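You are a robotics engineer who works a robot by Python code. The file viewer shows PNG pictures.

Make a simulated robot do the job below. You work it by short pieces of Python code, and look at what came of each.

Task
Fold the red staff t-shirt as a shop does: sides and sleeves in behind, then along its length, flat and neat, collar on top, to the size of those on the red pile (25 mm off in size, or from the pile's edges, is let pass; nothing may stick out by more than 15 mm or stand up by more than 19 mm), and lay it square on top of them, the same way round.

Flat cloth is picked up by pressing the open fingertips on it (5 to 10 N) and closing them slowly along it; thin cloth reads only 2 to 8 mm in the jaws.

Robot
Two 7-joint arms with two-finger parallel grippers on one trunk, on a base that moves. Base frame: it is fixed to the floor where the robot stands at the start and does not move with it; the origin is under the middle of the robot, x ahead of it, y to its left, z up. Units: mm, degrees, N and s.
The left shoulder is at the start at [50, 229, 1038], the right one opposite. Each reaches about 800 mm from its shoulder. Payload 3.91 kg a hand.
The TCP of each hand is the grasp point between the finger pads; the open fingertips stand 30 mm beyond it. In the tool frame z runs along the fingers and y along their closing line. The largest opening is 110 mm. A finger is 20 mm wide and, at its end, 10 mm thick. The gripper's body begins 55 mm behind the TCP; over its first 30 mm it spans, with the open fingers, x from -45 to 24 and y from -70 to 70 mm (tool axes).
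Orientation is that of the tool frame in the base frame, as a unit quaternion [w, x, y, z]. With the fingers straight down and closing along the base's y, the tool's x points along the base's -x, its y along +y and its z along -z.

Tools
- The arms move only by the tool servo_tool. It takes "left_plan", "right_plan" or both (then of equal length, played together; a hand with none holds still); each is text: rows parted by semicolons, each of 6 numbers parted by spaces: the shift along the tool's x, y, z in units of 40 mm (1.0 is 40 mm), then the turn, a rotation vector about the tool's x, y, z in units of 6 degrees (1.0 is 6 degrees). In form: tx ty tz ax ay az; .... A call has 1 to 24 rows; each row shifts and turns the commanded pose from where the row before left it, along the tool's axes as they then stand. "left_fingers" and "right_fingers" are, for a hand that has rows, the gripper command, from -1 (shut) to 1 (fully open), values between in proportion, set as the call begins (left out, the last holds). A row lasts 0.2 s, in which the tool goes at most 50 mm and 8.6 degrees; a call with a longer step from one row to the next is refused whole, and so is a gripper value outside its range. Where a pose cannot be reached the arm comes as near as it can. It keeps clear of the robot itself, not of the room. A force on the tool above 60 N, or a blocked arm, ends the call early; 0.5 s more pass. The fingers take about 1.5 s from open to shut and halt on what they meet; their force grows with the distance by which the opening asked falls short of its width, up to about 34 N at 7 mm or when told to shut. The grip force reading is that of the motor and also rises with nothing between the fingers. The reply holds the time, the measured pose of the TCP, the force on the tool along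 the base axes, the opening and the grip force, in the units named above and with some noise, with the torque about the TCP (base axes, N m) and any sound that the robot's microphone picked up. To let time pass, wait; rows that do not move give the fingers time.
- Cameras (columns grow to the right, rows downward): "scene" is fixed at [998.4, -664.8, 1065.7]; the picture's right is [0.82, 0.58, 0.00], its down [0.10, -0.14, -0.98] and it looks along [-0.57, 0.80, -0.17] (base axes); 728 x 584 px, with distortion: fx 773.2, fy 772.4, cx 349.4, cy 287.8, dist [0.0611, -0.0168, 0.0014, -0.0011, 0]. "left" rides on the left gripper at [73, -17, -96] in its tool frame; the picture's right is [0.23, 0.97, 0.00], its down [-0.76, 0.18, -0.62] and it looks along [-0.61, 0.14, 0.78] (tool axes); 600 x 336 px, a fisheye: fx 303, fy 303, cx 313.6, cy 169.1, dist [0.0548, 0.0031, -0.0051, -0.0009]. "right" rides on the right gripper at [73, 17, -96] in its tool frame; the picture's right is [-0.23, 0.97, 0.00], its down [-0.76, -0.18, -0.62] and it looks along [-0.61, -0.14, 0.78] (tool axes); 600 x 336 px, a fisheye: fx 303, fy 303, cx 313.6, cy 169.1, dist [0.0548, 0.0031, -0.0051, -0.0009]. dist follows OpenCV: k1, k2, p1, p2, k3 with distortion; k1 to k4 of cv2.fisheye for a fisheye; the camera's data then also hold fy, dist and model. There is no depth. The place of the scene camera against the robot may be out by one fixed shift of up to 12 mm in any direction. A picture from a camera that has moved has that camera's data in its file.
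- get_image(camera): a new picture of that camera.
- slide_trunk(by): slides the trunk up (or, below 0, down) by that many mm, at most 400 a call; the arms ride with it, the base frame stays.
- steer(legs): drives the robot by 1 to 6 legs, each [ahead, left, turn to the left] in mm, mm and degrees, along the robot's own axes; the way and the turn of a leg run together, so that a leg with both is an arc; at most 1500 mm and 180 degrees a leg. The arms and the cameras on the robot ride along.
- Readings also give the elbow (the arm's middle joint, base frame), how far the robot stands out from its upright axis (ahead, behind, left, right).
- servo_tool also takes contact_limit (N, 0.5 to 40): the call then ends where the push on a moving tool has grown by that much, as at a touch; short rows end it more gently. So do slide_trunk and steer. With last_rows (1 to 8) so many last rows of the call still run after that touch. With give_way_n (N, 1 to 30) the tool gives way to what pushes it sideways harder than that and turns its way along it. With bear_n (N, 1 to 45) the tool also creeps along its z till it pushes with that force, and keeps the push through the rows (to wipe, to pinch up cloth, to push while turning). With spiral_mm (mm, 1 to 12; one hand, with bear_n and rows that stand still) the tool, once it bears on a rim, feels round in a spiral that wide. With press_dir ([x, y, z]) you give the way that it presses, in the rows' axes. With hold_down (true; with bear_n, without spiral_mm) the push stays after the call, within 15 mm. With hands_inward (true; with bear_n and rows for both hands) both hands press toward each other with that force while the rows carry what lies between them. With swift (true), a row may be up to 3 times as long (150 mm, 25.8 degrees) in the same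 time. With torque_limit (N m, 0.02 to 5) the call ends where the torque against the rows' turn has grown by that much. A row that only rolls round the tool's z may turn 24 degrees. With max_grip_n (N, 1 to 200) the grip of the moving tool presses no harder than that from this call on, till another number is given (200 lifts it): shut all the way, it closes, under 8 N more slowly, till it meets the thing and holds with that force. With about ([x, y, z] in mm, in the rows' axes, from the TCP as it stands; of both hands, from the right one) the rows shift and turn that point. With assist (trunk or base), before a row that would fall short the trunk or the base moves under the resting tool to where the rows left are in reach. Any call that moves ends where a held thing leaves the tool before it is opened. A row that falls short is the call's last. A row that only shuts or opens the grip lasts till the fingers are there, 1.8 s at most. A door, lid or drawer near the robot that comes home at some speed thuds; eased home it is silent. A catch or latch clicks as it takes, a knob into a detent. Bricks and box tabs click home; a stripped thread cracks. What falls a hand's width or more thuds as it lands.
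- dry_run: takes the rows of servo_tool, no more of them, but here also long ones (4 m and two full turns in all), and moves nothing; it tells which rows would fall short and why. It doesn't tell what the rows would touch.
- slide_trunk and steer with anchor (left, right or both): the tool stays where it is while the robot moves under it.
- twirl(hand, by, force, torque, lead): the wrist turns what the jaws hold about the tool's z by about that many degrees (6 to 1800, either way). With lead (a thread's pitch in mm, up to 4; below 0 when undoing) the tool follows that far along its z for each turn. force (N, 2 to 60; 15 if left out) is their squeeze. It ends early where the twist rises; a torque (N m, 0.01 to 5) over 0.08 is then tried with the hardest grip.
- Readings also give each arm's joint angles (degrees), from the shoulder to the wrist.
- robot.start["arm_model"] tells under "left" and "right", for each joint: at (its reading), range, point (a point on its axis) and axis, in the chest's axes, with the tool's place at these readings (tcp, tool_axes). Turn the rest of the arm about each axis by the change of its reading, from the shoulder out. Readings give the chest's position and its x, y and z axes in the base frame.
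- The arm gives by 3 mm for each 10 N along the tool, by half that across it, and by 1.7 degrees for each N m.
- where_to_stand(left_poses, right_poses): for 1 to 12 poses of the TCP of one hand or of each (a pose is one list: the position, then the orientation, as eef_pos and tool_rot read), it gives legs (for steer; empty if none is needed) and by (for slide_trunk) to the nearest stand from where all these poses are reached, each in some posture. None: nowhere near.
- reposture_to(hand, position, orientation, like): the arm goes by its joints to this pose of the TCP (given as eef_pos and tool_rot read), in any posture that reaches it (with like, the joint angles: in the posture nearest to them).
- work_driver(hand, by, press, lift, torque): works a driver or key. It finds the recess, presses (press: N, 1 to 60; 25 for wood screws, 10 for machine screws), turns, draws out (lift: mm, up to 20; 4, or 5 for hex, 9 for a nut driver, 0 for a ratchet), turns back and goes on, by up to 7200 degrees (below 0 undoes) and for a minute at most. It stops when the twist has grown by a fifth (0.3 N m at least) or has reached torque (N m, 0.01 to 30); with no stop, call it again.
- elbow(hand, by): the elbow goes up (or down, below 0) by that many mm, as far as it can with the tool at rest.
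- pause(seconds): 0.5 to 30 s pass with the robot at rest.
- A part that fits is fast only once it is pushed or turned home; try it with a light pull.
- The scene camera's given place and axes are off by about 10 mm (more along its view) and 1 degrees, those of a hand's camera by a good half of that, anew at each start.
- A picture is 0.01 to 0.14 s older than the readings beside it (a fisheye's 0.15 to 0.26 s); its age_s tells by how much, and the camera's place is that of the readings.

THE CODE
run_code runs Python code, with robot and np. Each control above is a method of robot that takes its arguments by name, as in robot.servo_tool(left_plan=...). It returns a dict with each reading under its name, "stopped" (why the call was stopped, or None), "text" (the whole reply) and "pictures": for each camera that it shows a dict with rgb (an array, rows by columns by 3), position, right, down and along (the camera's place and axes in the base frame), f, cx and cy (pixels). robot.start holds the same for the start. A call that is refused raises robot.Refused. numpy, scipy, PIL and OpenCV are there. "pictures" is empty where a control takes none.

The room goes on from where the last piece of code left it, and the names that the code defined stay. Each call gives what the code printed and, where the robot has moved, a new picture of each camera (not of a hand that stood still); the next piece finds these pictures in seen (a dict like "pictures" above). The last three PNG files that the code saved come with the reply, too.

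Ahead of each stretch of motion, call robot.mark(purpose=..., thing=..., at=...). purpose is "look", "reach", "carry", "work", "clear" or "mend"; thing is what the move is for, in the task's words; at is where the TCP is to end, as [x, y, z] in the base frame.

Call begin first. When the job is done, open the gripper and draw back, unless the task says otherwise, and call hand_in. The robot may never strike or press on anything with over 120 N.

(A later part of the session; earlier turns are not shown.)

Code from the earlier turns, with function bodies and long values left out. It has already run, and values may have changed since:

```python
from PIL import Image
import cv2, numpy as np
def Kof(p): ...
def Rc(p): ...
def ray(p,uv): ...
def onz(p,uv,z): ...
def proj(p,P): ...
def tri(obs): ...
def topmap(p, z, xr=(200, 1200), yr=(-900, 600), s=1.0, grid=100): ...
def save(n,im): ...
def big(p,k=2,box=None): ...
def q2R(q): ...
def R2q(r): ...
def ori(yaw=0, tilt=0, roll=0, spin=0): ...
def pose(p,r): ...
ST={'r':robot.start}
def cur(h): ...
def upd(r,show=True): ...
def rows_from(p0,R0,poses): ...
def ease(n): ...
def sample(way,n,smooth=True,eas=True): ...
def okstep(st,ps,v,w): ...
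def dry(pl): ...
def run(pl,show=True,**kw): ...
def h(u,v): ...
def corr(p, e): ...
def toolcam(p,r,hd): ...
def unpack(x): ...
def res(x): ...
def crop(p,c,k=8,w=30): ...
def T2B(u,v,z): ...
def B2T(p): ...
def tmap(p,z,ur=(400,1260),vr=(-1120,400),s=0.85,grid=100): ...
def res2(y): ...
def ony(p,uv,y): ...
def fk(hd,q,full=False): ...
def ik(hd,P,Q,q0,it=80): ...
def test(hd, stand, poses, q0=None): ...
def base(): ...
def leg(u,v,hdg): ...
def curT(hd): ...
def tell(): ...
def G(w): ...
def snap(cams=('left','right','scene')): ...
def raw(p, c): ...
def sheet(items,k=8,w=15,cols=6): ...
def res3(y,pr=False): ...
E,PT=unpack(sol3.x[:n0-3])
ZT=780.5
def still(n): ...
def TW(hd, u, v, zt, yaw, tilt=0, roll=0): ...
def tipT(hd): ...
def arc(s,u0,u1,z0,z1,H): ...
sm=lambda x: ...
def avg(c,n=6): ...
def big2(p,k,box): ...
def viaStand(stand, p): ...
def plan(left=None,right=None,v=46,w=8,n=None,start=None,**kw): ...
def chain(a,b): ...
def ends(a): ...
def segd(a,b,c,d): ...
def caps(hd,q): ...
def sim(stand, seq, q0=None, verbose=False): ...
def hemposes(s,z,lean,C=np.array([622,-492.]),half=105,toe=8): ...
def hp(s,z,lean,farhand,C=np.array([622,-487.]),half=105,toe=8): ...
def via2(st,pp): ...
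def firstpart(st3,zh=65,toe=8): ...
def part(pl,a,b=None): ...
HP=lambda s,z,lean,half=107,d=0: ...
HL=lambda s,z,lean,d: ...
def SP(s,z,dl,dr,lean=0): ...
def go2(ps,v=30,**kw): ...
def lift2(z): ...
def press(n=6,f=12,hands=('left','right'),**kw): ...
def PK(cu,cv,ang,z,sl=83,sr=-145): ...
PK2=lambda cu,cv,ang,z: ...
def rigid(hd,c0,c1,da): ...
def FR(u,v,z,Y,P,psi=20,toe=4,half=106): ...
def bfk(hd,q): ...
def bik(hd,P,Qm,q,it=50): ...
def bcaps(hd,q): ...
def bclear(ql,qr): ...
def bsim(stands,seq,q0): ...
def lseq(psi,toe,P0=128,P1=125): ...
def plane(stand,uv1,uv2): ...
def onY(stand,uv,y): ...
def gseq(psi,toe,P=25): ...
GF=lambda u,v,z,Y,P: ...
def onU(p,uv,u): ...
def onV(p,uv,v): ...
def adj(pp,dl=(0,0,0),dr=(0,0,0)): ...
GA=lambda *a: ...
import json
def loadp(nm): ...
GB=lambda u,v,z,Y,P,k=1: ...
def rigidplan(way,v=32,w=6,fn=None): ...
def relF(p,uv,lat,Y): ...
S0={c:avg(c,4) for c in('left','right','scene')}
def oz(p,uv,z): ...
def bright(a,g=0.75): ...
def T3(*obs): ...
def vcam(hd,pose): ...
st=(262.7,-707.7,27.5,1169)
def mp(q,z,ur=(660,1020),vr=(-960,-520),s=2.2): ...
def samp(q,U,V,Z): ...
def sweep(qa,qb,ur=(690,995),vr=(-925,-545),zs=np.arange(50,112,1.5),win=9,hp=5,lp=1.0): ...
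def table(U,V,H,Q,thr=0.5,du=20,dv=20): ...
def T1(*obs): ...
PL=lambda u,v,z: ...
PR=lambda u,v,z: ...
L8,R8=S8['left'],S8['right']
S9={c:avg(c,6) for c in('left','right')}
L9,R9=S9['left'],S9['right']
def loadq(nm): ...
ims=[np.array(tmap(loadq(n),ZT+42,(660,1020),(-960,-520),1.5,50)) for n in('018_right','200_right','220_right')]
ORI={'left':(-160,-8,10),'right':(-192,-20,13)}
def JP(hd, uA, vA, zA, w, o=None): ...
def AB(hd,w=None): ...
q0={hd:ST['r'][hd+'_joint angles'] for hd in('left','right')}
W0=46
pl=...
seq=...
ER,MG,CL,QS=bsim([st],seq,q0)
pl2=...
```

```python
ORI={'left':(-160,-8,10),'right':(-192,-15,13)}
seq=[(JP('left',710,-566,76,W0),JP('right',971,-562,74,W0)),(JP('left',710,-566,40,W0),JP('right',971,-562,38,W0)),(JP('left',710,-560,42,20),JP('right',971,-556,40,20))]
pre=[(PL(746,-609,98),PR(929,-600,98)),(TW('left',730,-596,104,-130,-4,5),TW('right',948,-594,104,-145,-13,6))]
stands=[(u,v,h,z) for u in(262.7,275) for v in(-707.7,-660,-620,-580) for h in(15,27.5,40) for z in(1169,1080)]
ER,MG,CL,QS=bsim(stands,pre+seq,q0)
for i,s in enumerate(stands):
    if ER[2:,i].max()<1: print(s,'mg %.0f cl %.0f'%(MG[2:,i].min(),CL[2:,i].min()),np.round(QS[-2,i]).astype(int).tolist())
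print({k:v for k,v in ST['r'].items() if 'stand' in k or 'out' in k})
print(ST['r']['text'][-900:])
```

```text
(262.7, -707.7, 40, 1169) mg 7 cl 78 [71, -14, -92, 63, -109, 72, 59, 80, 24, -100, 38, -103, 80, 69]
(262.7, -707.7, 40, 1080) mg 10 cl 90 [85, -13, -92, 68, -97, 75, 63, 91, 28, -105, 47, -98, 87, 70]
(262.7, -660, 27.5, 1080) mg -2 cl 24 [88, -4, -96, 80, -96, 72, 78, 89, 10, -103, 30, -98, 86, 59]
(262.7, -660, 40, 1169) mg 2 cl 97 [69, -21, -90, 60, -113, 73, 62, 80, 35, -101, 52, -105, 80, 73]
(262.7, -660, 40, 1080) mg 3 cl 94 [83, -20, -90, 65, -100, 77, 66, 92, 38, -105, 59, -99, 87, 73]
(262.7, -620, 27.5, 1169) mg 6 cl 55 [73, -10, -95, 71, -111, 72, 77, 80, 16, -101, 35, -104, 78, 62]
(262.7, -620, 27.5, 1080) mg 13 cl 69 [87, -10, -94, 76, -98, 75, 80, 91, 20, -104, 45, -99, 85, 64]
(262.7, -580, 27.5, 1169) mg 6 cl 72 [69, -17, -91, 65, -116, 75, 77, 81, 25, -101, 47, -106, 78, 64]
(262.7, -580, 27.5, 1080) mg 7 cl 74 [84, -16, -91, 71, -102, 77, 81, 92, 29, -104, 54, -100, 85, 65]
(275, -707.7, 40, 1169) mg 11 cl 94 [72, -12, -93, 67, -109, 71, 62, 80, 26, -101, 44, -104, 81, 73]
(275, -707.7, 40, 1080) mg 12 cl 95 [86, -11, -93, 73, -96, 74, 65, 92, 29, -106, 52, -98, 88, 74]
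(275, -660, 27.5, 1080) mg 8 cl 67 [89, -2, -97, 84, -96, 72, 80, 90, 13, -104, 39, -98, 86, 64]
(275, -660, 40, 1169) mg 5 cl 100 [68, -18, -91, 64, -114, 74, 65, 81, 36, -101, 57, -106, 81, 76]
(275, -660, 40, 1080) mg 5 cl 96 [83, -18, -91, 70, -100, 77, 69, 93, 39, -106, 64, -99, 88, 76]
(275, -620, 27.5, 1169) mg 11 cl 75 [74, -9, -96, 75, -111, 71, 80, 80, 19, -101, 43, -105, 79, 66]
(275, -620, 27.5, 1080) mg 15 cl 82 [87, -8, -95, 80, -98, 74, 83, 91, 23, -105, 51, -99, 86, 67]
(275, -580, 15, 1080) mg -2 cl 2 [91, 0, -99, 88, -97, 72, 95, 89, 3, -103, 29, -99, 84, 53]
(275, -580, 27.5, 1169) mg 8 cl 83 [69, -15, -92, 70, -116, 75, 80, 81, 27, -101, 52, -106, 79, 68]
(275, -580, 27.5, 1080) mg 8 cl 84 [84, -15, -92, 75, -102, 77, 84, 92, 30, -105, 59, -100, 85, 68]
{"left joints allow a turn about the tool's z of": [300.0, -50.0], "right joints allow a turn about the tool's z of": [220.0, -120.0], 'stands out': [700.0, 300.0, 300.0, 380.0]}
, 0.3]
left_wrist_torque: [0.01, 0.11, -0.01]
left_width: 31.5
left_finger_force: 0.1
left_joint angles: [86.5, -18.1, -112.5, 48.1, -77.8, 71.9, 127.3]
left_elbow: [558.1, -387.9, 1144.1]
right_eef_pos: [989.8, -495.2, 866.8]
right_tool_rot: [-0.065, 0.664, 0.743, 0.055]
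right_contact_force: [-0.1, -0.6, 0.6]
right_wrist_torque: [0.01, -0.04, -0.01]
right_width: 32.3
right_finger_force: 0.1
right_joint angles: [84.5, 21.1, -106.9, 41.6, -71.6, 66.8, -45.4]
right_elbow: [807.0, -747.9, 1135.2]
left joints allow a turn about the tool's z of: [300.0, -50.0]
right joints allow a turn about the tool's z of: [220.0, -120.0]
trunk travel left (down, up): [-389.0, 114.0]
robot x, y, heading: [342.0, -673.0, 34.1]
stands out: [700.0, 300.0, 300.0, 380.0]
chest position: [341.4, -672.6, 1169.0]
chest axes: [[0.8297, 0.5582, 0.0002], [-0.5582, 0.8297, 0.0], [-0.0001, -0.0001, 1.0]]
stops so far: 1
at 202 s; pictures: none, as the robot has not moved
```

```python
robot.mark(purpose='reach',thing='hem corners of the red staff t-shirt',at=[float(x) for x in JP('right',971,-560,74,W0)[0]])
pl=plan(left=[PL(747,-609,92),TW('left',738,-615,112,-115,-3,3)],right=[PR(928,-600,92),TW('right',935,-618,114,-118,-13,0)],v=30)
r=dry(pl); assert 'fall short' not in r['text']
r=run(pl,False,left_fingers=G(W0),right_fingers=G(W0))
lg=leg(266,-613,27.5); print(lg)
r=upd(robot.steer(legs=[lg]),True)
print(base(),tipT('left'),tipT('right'))
S10={c:avg(c,6) for c in('left','right')}
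save('a',big2(S10['left'],2,(0,0,600,336)));save('b',big2(S10['right'],2,(0,0,600,336)))
```

```text
every row is in reach
[46.7, 82.5, -0.03]
t 205.2 stopped None base [332.4, -579.3, 33.8] chest [333.5, -574.9, 1171.1]
  left [793.1, -430.4, 920.3] [0.008, 0.809, 0.587, 0.037] F [0.6, 0.1, 0.2] w 45.6 g 0.0 J [94.6, -13.6, -109.5, 62.5, -80.3, 72.2, 112.6]
  right [988.7, -415.7, 924.3] [-0.064, 0.82, 0.561, 0.093] F [-0.1, 0.3, -0.1] w 46.4 g 0.1 J [93.7, 30.2, -111.2, 58.6, -74.6, 62.4, -9.5]
[ 263.9 -613.5   27.2] [ 740.8 -517.7  110.9] [ 937.7 -520.2  113.1]
at 205 s; pictures: scene, right, left, a.png, b.png
```

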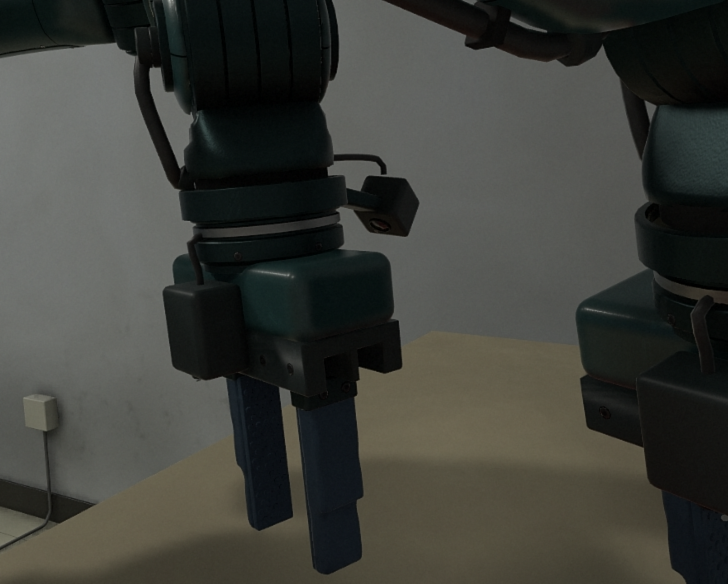

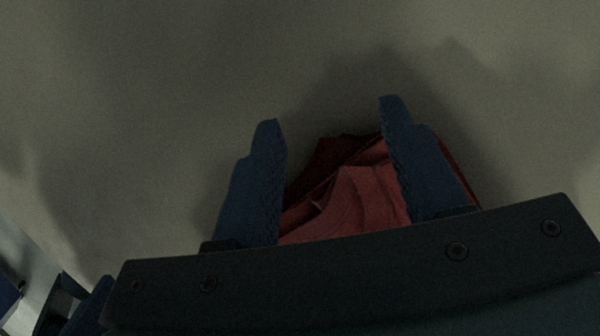

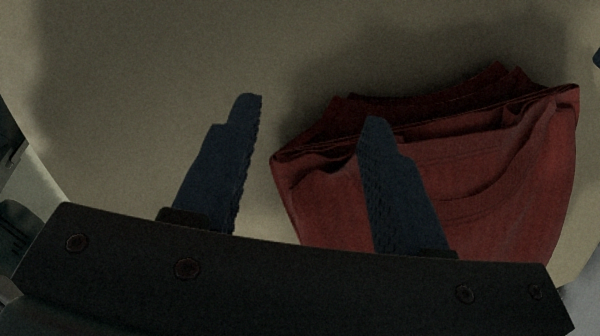

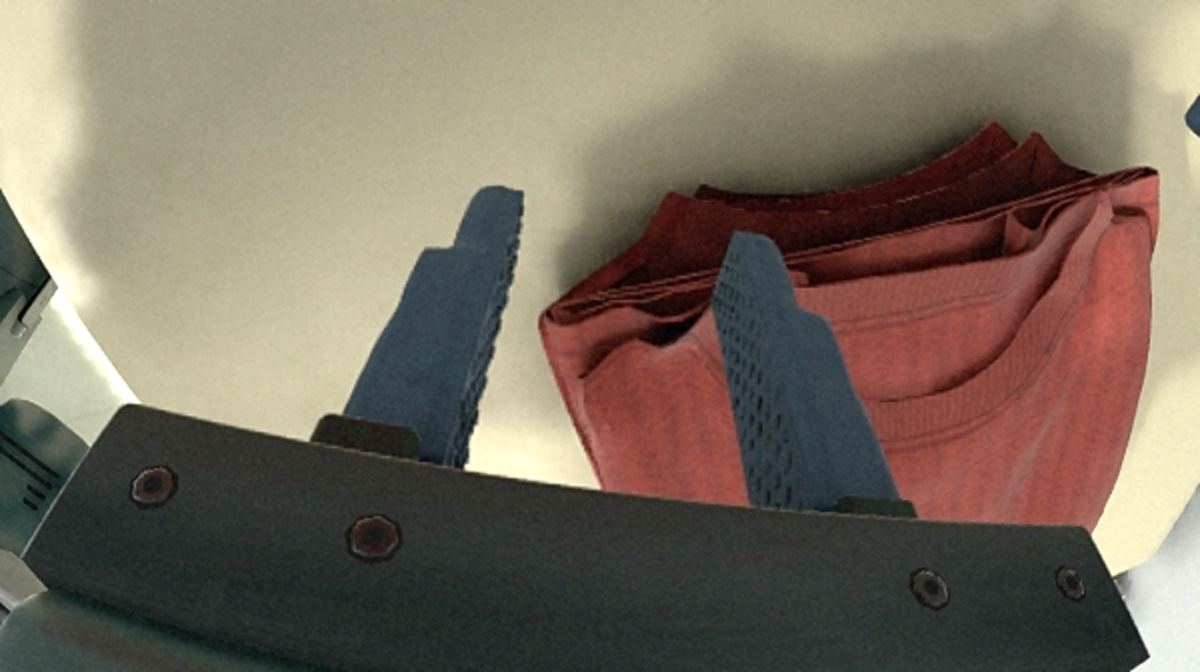

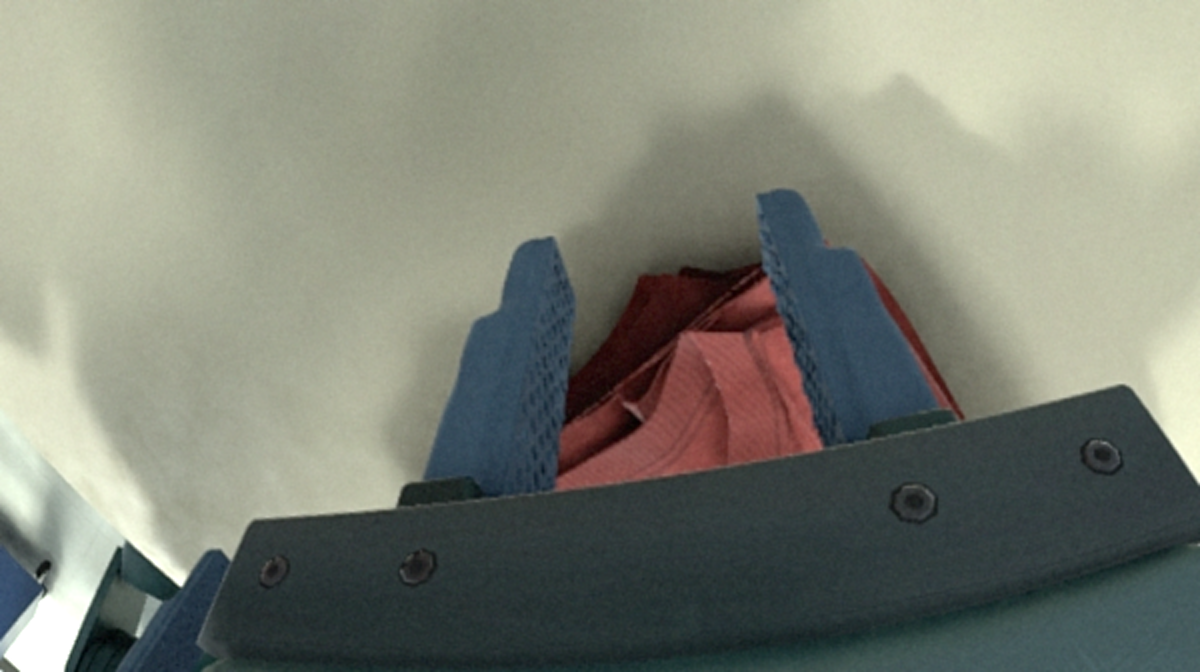

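```python
r=robot.get_image(camera='left'); print([k for k in r if 'pos' in k or 'robot' in k])
if 'left_eef_pos' in r: upd(r,False)
print(base(),tipT('left'),tipT('right'))
pl=plan(left=[JP('left',710,-562,78,W0)],right=[JP('right',971,-558,76,W0)],v=30)
pl2={'left':(pl['left'][0],pl['left'][1]+[JP('left',710,-566,40,W0)]),'right':(pl['right'][0],pl['right'][1]+[JP('right',971,-562,38,W0)])}
r=dry(pl2); assert 'fall short' not in r['text']
r=run(pl)
S11={c:avg(c,6) for c in('left','right')}
L11,R11=S11['left'],S11['right']
save('a',big2(L11,2,(0,0,600,336)));save('b',big2(R11,2,(0,0,600,336)))
print(AB('left'),AB('right'))
```

```text
[]
[ 263.9 -613.5   27.2] [ 740.8 -517.7  110.9] [ 937.7 -520.2  113.1]
every row is in reach
t 207.9 stopped None base [331.9, -579.4, 33.8] chest [332.8, -576.4, 1171.1]
  left [773.1, -495.5, 890.5] [0.067, 0.966, 0.234, 0.089] F [0.4, 0.0, 0.1] w 45.6 g 0.0 J [91.5, -13.4, -110.1, 73.9, -89.5, 59.8, 82.0]
  right [1019.1, -459.4, 891.7] [0.117, 0.985, -0.03, 0.124] F [-0.6, 0.2, -0.1] w 46.4 g 0.1 J [91.7, 17.5, -123.7, 43.5, -83.8, 73.6, 64.6]
(array([ 709.4, -562.9,   77.8]), array([ 724.7, -605.2,   85.6])) (array([ 970.7, -558.8,   76.3]), array([ 961.4, -603.1,   86.6]))
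at 208 s; pictures: scene, right, left, a.png, b.png
```

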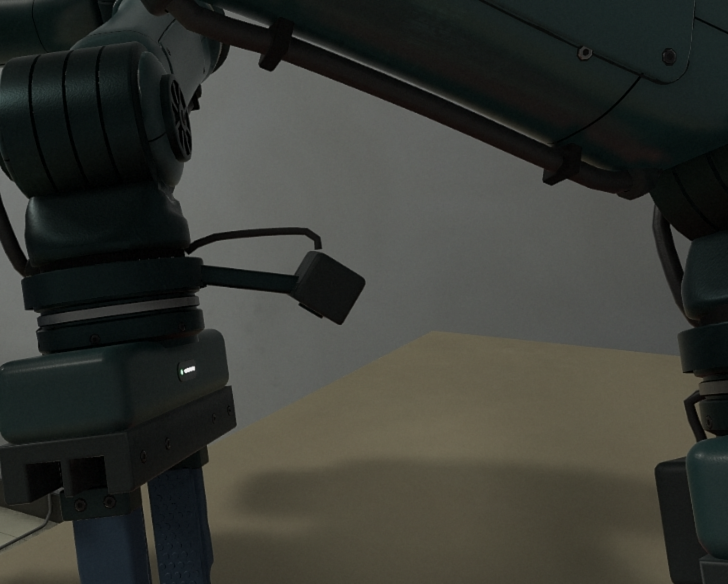

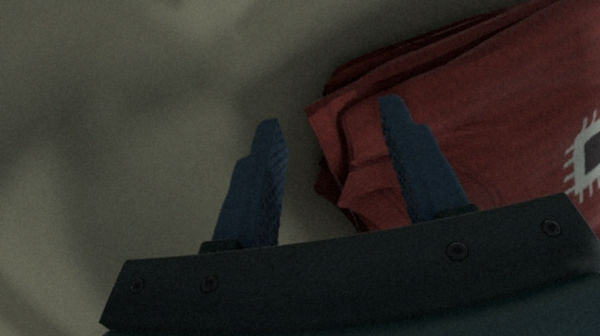

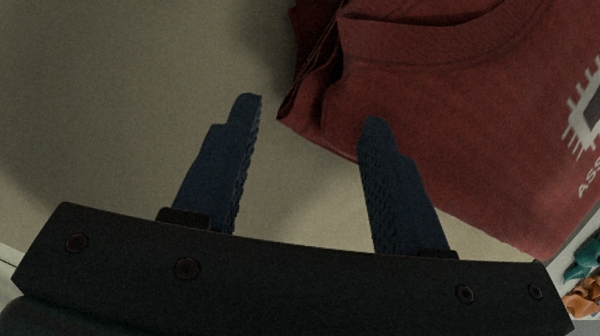

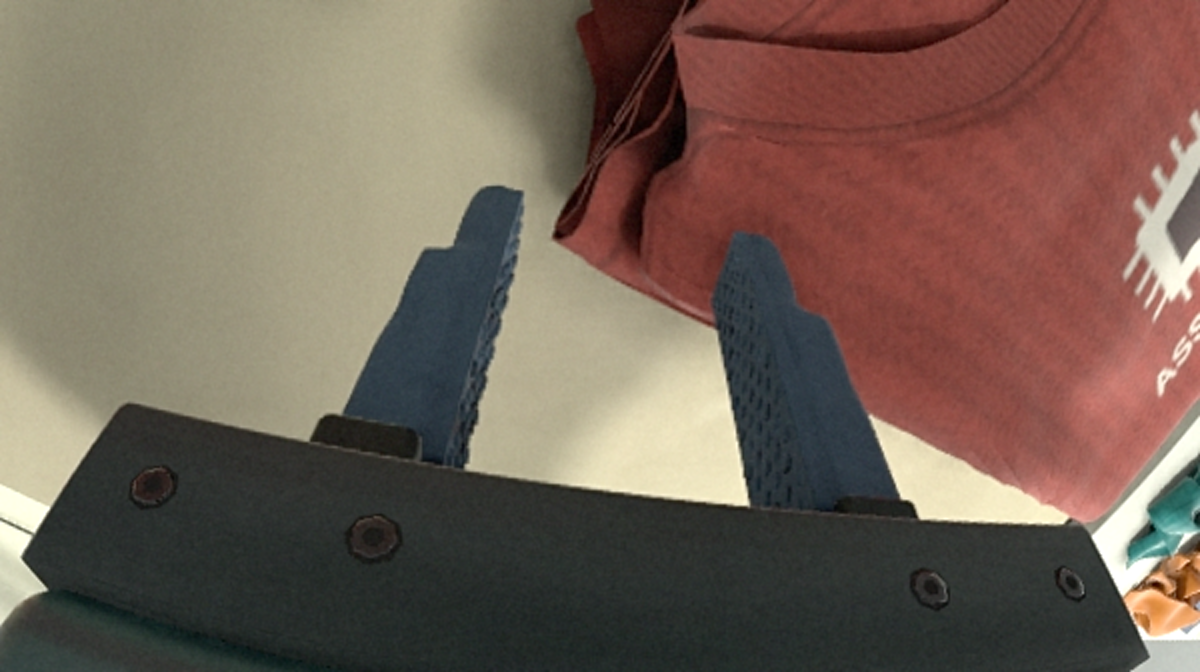

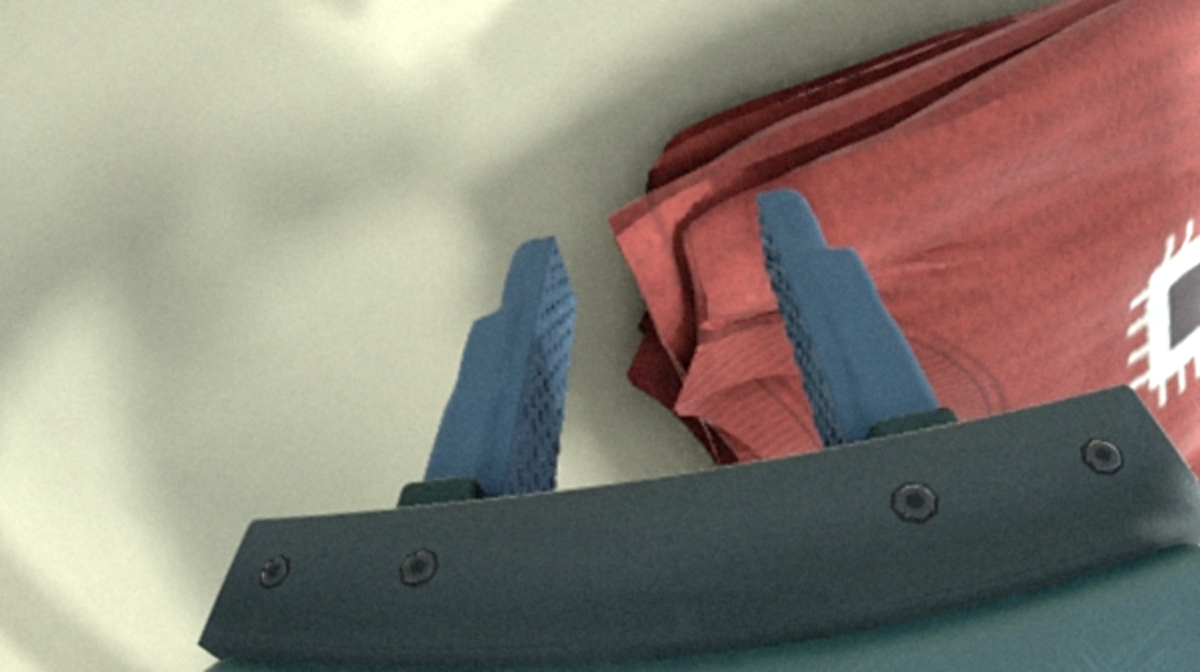

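```python
L10,R10=S10['left'],S10['right']
print('near hem',T3((L10,(541,322)),(L11,(555,238))),oz(L11,np.array([(555,238),(650,277)])/2,56).tolist())
print('near shoulder',T3((L10,(582,378)),(L11,(648,275))),oz(L11,np.array([(648,275),(648,185)])/2,70).tolist())
print('far hem',T3((L10,(1158,172)),(R11,(610,215))),oz(R11,np.array([(610,215),(640,300)])/2,55).tolist())
print('far shoulder',oz(R11,np.array([(693,222),(703,320)])/2,70).tolist())
print('far neck',T3((R10,(690,333)),(R11,(676,410))),'pile',T3((R10,(640,277)),(R11,(628,375))))
def fingers(hd,w=None):
    w=w or ST['r'][hd+'_width']; p_,o=cur(hd); out=[]
    for sg in(1,-1): out.append([p_+o.apply([x,sg*(w/2+t),30]) for x,t in((-10,0),(10,0),(10,10),(-10,10))])
    return np.array(out)
def draw(q,hd,z,ur,vr,s=5,dz=None):
    im=np.array(tmap(q,ZT+z,ur,vr,s,20)).copy()
    for f in fingers(hd):
        T=np.array([B2T(x) for x in f]); pts=np.c_[(vr[1]-T[:,1])*s,(ur[1]-T[:,0])*s].astype(np.int32); cv2.polylines(im,[pts],True,(0,255,0),1)
    return im
save('a',np.hstack([draw(L11,'left',z,(680,800),(-660,-540)) for z in(56,70)]))
save('b',np.hstack([draw(R11,'right',z,(890,1010),(-660,-540)) for z in(55,70)]))
for hd,q in(('left',L11),('right',R11)): print(hd,np.round(proj(q,fingers(hd).reshape(-1,3))*2).astype(int).tolist())
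```

```text
near hem ([697.2, -584.1, 29.8], [[-0.2, 0.1], [0.1, -0.2]]) [[705.4, -576.6, 56.0], [707.0, -606.8, 56.0]]
near shoulder ([703.9, -614.6, 35.3], [[-2.6, 2.1], [0.7, -4.4]]) [[711.6, -599.2, 70.0], [732.1, -585.9, 70.0]]
far hem ([972.8, -570.1, 48.0], [[-2.0, 5.6], [-9.1, 0.6]]) [[972.1, -574.8, 55.0], [945.2, -572.0, 55.0]]
far shoulder [[963.9, -593.2, 70.0], [937.2, -585.1, 70.0]]
far neck ([912.7, -565.8, 62.4], [[-0.7, 3.5], [-3.6, -2.0]]) pile ([895.4, -554.8, -6.2], [[-0.2, 0.7], [-0.7, -0.4]])
left [[701, 301], [724, 231], [765, 240], [739, 308], [516, 270], [526, 195], [481, 188], [475, 264]]
right [[757, 262], [747, 190], [790, 183], [797, 255], [577, 297], [554, 230], [515, 239], [540, 304]]
at 208 s; pictures: a.png, b.png
```

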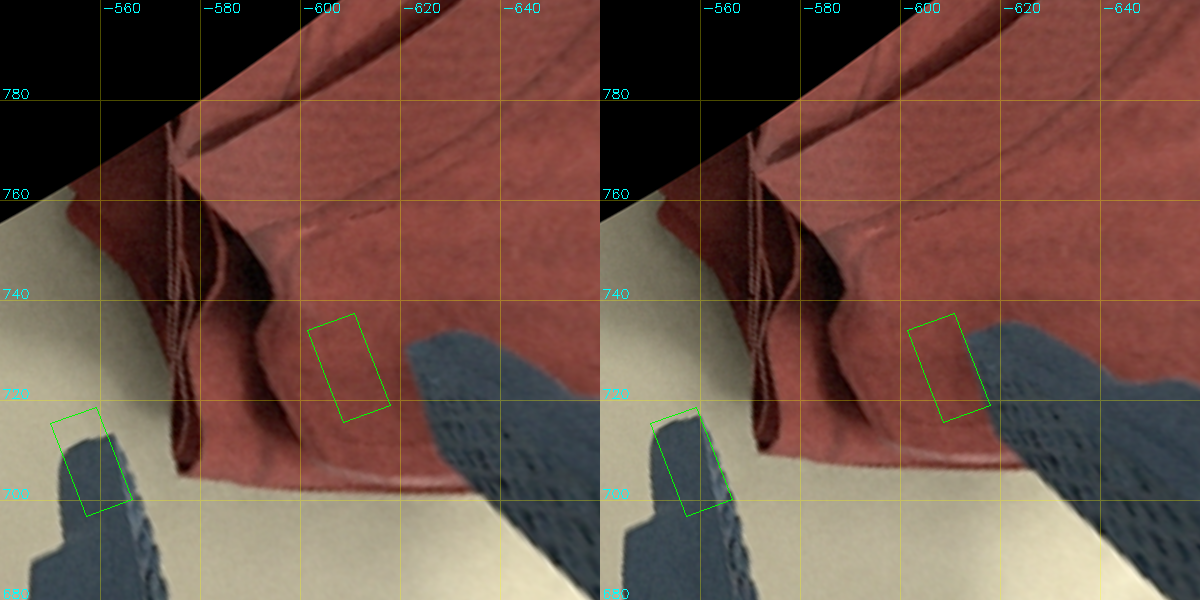

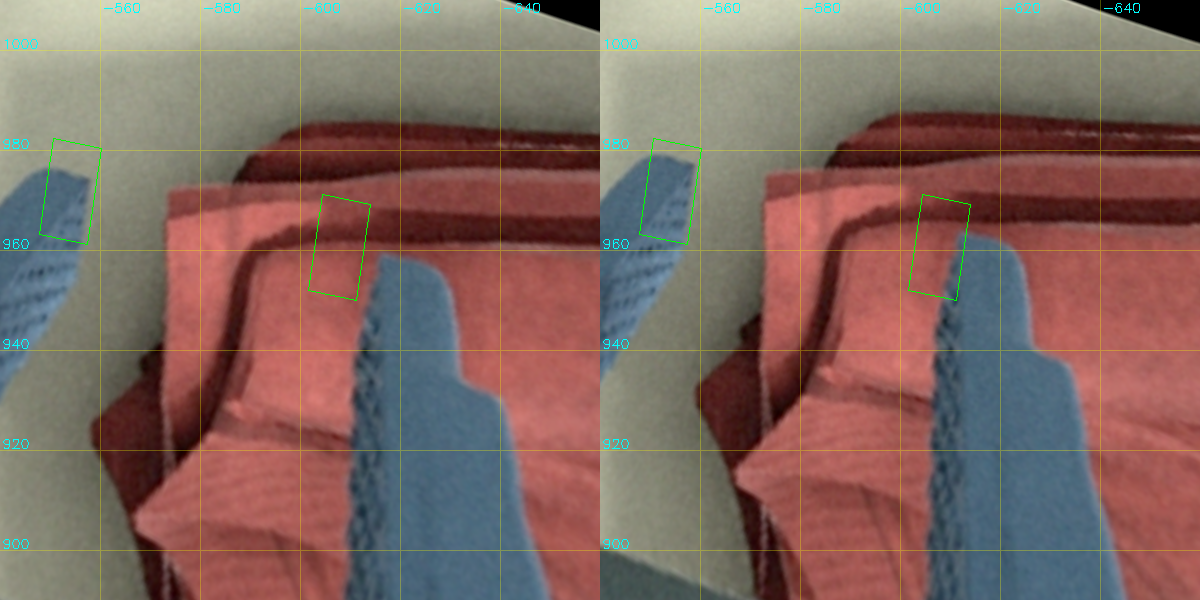

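```python
robot.mark(purpose='work',thing='red staff t-shirt: square the shoulders over the hem',at=[float(x) for x in JP('right',966,-571,40,W0)[0]])
def along(hd,uA,vA,zA,h):
    z=ori(*ORI[hd]).apply([0,0,1]); return JP(hd,*(np.array([uA,vA,zA])-z*(h/-z[2])),W0)
pl=plan(left=[along('left',712,-572,40,24),along('left',712,-572,40,5)],right=[along('right',966,-571,39,24),along('right',966,-571,39,5)],v=10)
r=run(pl,contact_limit=3)
print(AB('left'),AB('right'))
S12={c:avg(c,6) for c in('left','right')}
L12,R12=S12['left'],S12['right']
save('a',np.hstack([big2(L12,3,(200,0,440,240)),big2(R12,3,(220,0,460,240))]))
```

```text
t 210.6 stopped None base [331.9, -579.4, 33.8] chest [332.7, -576.3, 1171.1]
  left [776.7, -503.5, 858.7] [0.067, 0.966, 0.234, 0.089] F [0.4, 0.0, 0.3] w 45.6 g 0.1 J [87.5, -16.0, -112.5, 69.5, -91.3, 57.6, 81.5]
  right [1013.8, -470.7, 859.5] [0.117, 0.985, -0.035, 0.125] F [-0.2, 0.0, 0.0] w 46.4 g 0.1 J [89.2, 18.8, -124.5, 45.7, -85.2, 70.5, 67.3]
(array([ 712. , -571.3,   46. ]), array([ 727.4, -613.5,   53.8])) (array([ 964.4, -569.5,   44.1]), array([ 954.7, -613.7,   54.4]))
at 211 s; pictures: scene, right, left, a.png
```

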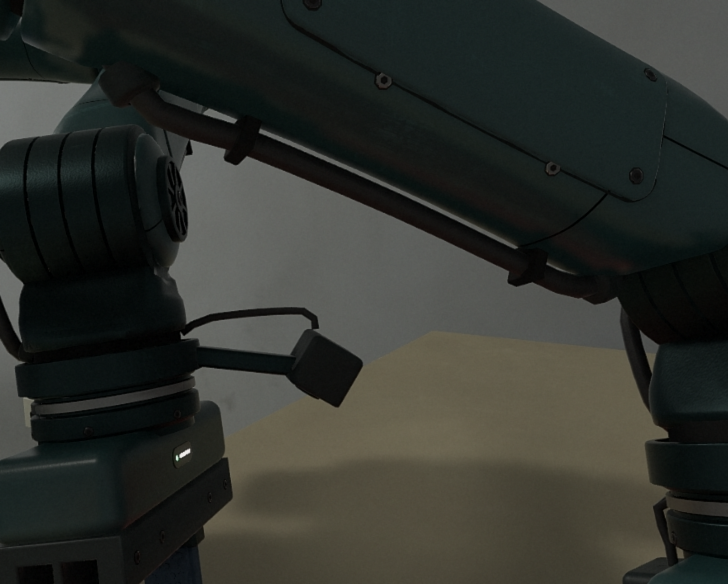

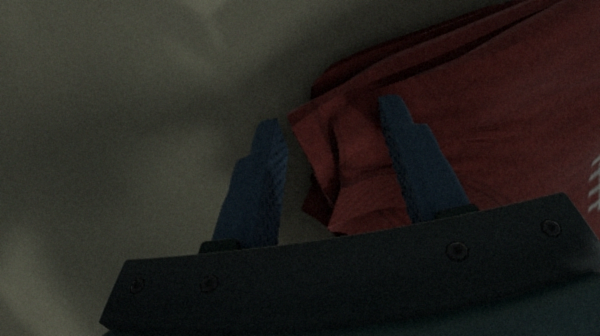

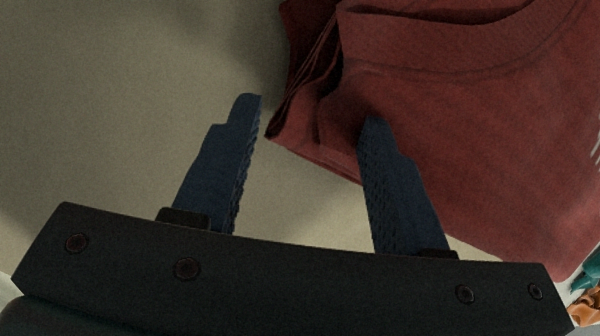

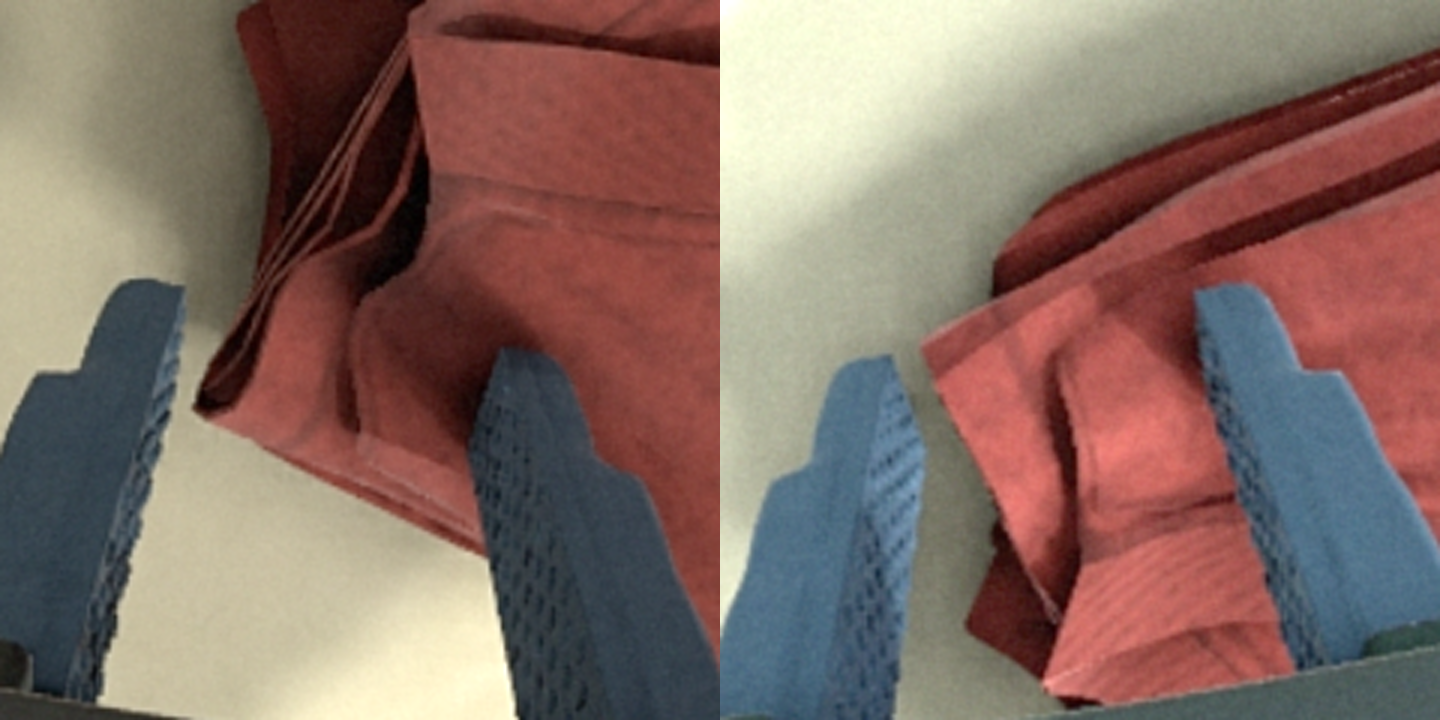

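```python
r=press(5,2.5)
def look(tag=None):
    Sx={c:avg(c,6) for c in('left','right')}
    im=np.hstack([big2(Sx['left'],3,(200,0,440,240)),big2(Sx['right'],3,(220,0,460,240))])
    print(AB('left'),AB('right'),[ (ST['r'][h+'_width'],ST['r'][h+'_contact_force']) for h in('left','right')])
    return Sx,im
S13,im=look(); save('a',im)
```

```text
press [(array([ 719.8, -593. ,   46.1]), 0.8), (array([ 961. , -593.2,   45. ]), 0.4)] None
(array([ 712.1, -571.9,   42.2]), array([ 727.5, -614.1,   50.1])) (array([ 965.9, -571.1,   39.8]), array([ 956.2, -615.3,   50.1])) [(45.6, [0.9, 0.2, 0.8]), (46.4, [-0.4, 0.3, 0.4])]
at 212 s; pictures: scene, right, left, a.png
```

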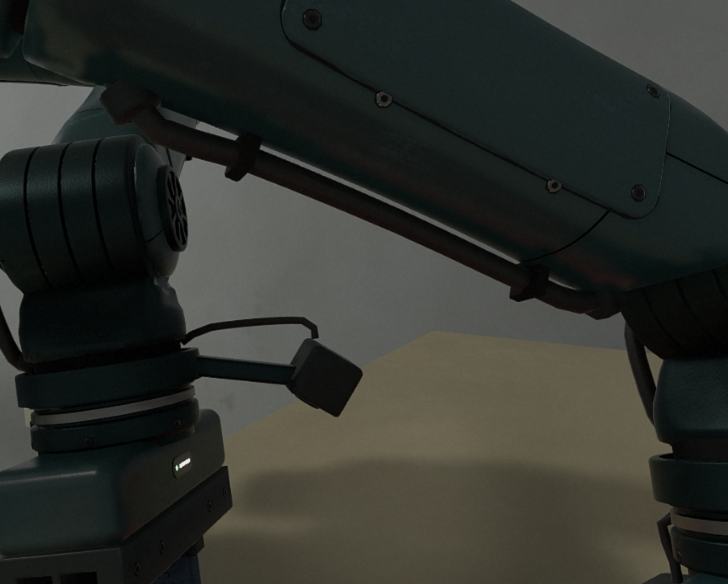

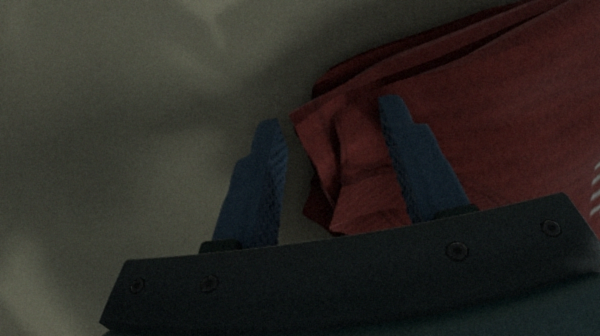

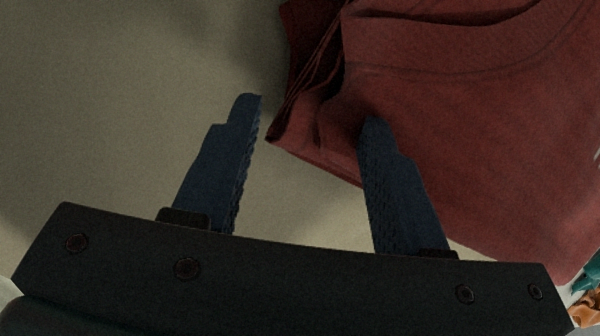

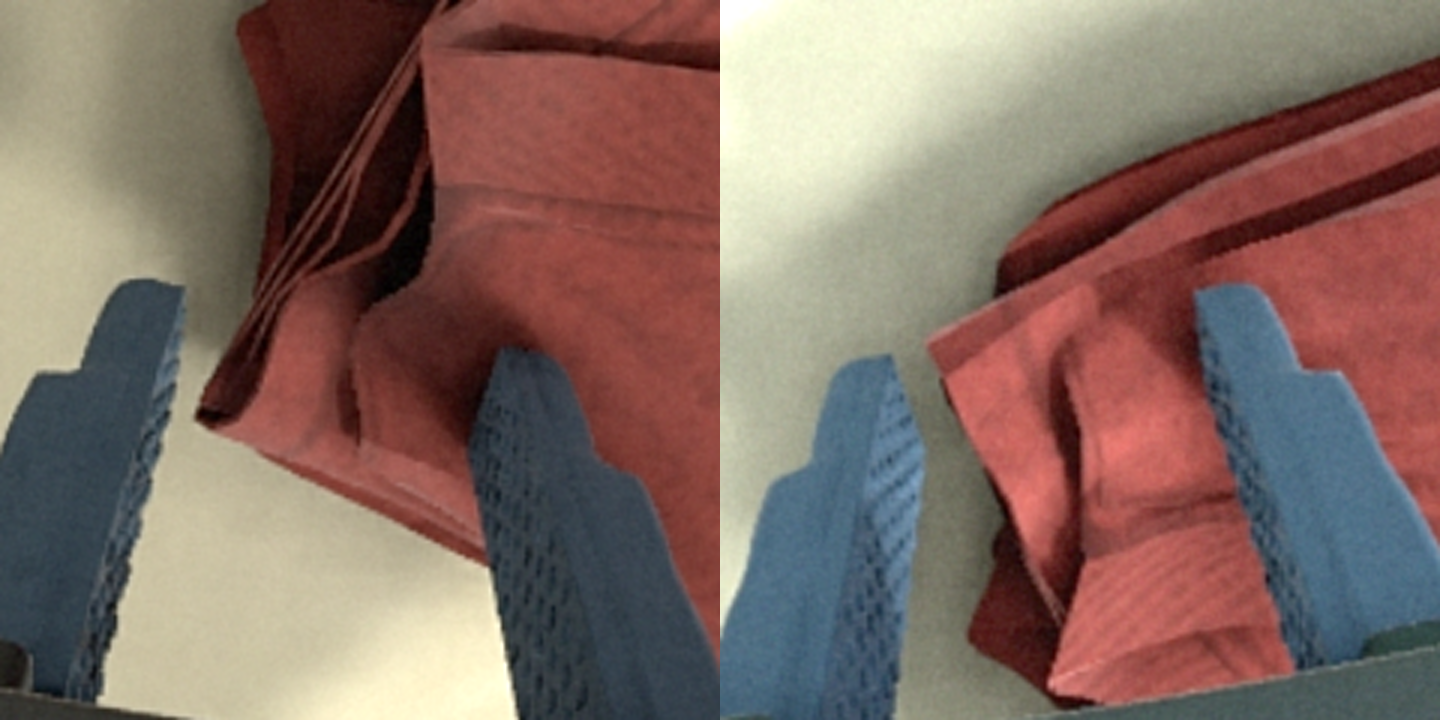

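```python
r=press(9,3)
S13,im=look(); save('a',im)
```

```text
press [(array([ 720.7, -593.9,   40.6]), 1.0), (array([ 962.7, -594.8,   38.5]), 0.9)] None
(array([ 713. , -572.8,   36.7]), array([ 728.4, -615. ,   44.6])) (array([ 967.6, -572.7,   33.3]), array([ 957.9, -616.8,   43.6])) [(45.6, [0.6, 0.0, 1.0]), (46.4, [-0.8, 0.2, 0.9])]
at 215 s; pictures: scene, right, left, a.png
```

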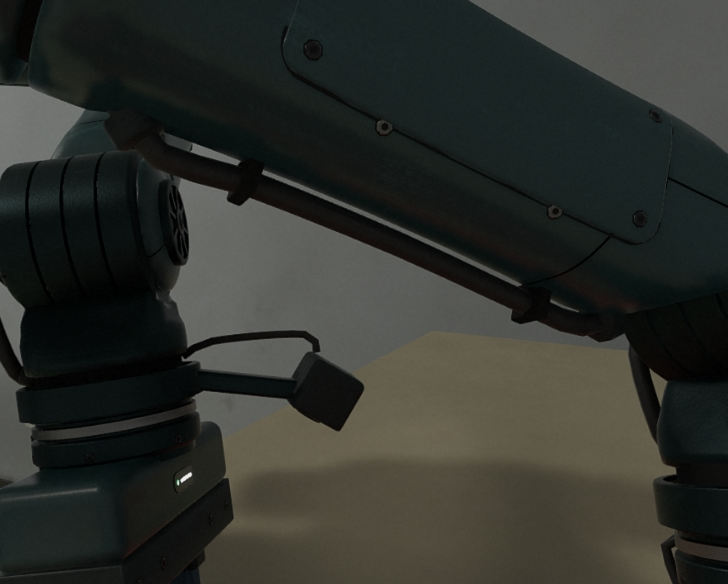

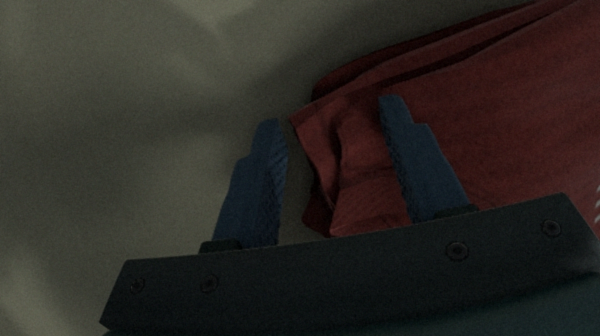

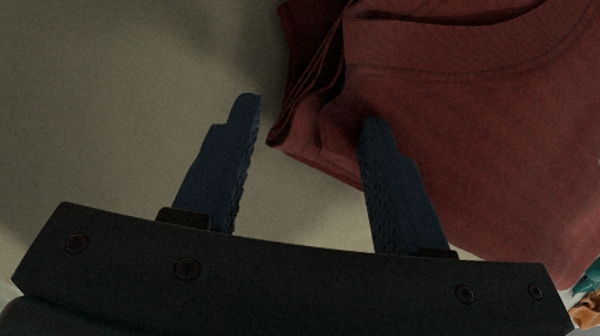

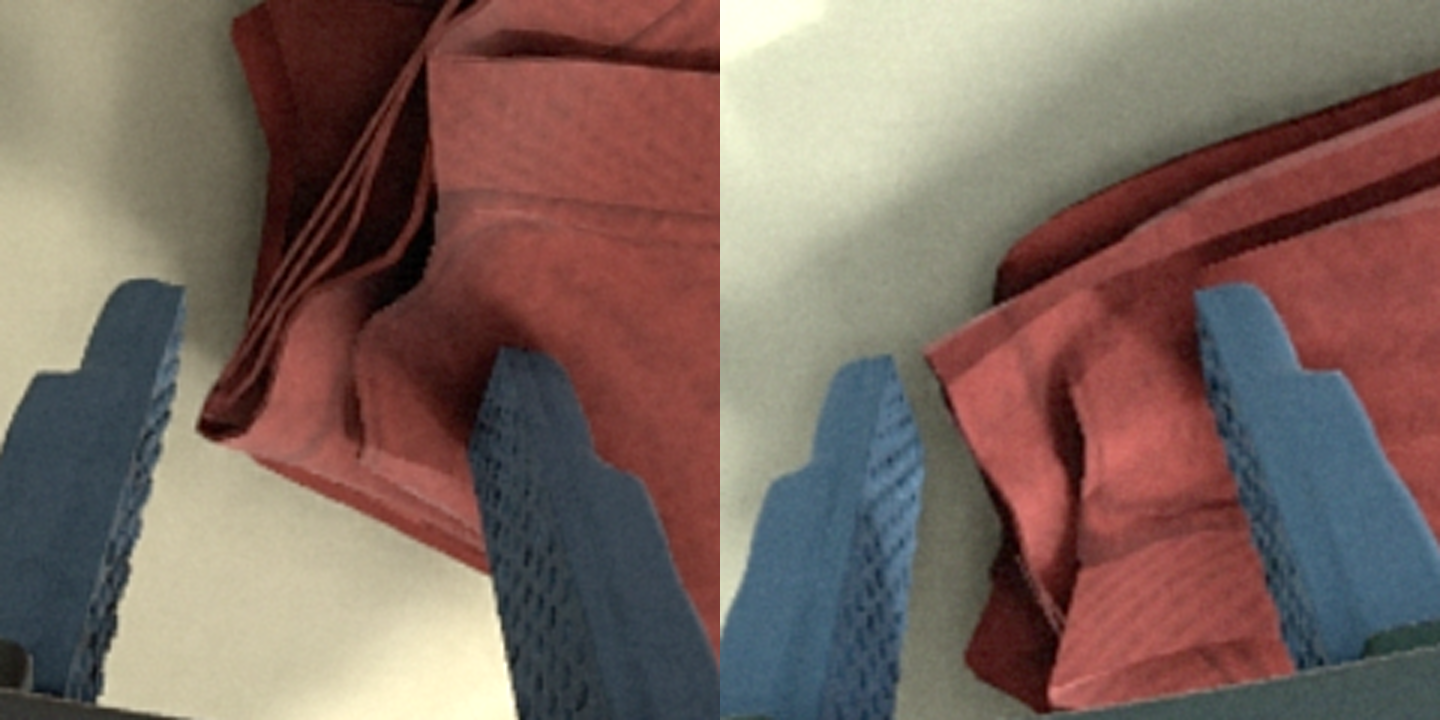

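```python
L13,R13=S13['left'],S13['right']
save('a',np.hstack([np.array(tmap(q,ZT+30,(890,1010),(-680,-540),3.5,20)) for q in(R11,R12,R13)]))
save('b',np.hstack([np.array(tmap(q,ZT+25,(680,800),(-680,-540),3.5,20)) for q in(L11,L12,L13)]))
print([np.round(B2T(q['position'])-[0,0,ZT]).tolist() for q in(R11,R12,R13,L11,L12,L13)])
```

```text
[[1007.0, -568.0, 224.0], [1001.0, -579.0, 192.0], [1003.0, -582.0, 181.0], [753.0, -533.0, 207.0], [756.0, -541.0, 175.0], [757.0, -543.0, 166.0]]
at 215 s; pictures: a.png, b.png
```

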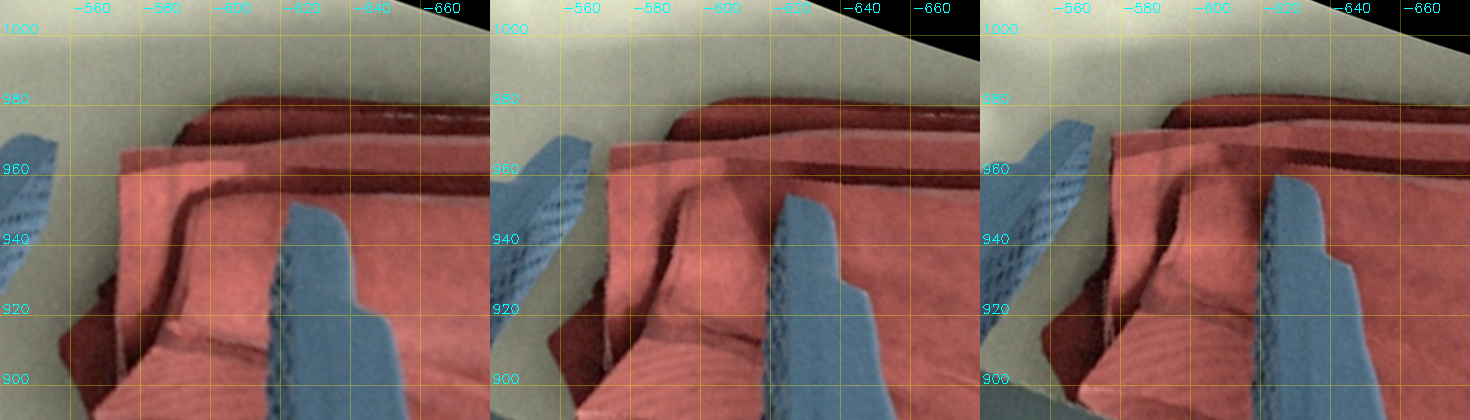

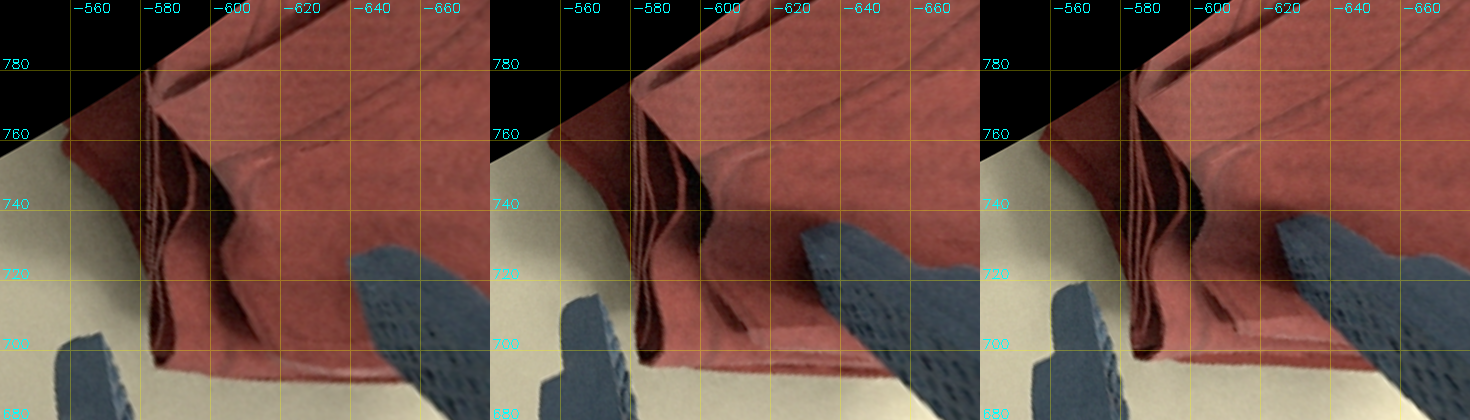

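```python
r=press(5,3,left_fingers=G(38),right_fingers=G(38))
S14,im2=look(); save('a',np.vstack([im,im2])); im=im2
```

```text
press [(array([ 722.1, -594.6,   34.4]), 2.5), (array([ 963.5, -596.1,   32.1]), 2.7)] None
(array([ 715.8, -577.2,   31.1]), array([ 728.5, -612. ,   37.7])) (array([ 967.5, -577.9,   27.7]), array([ 959.4, -614.4,   36.4])) [(37.6, [0.6, 0.0, 2.5]), (38.4, [-0.9, -0.1, 2.7])]
at 224 s; pictures: scene, right, left, a.png
```

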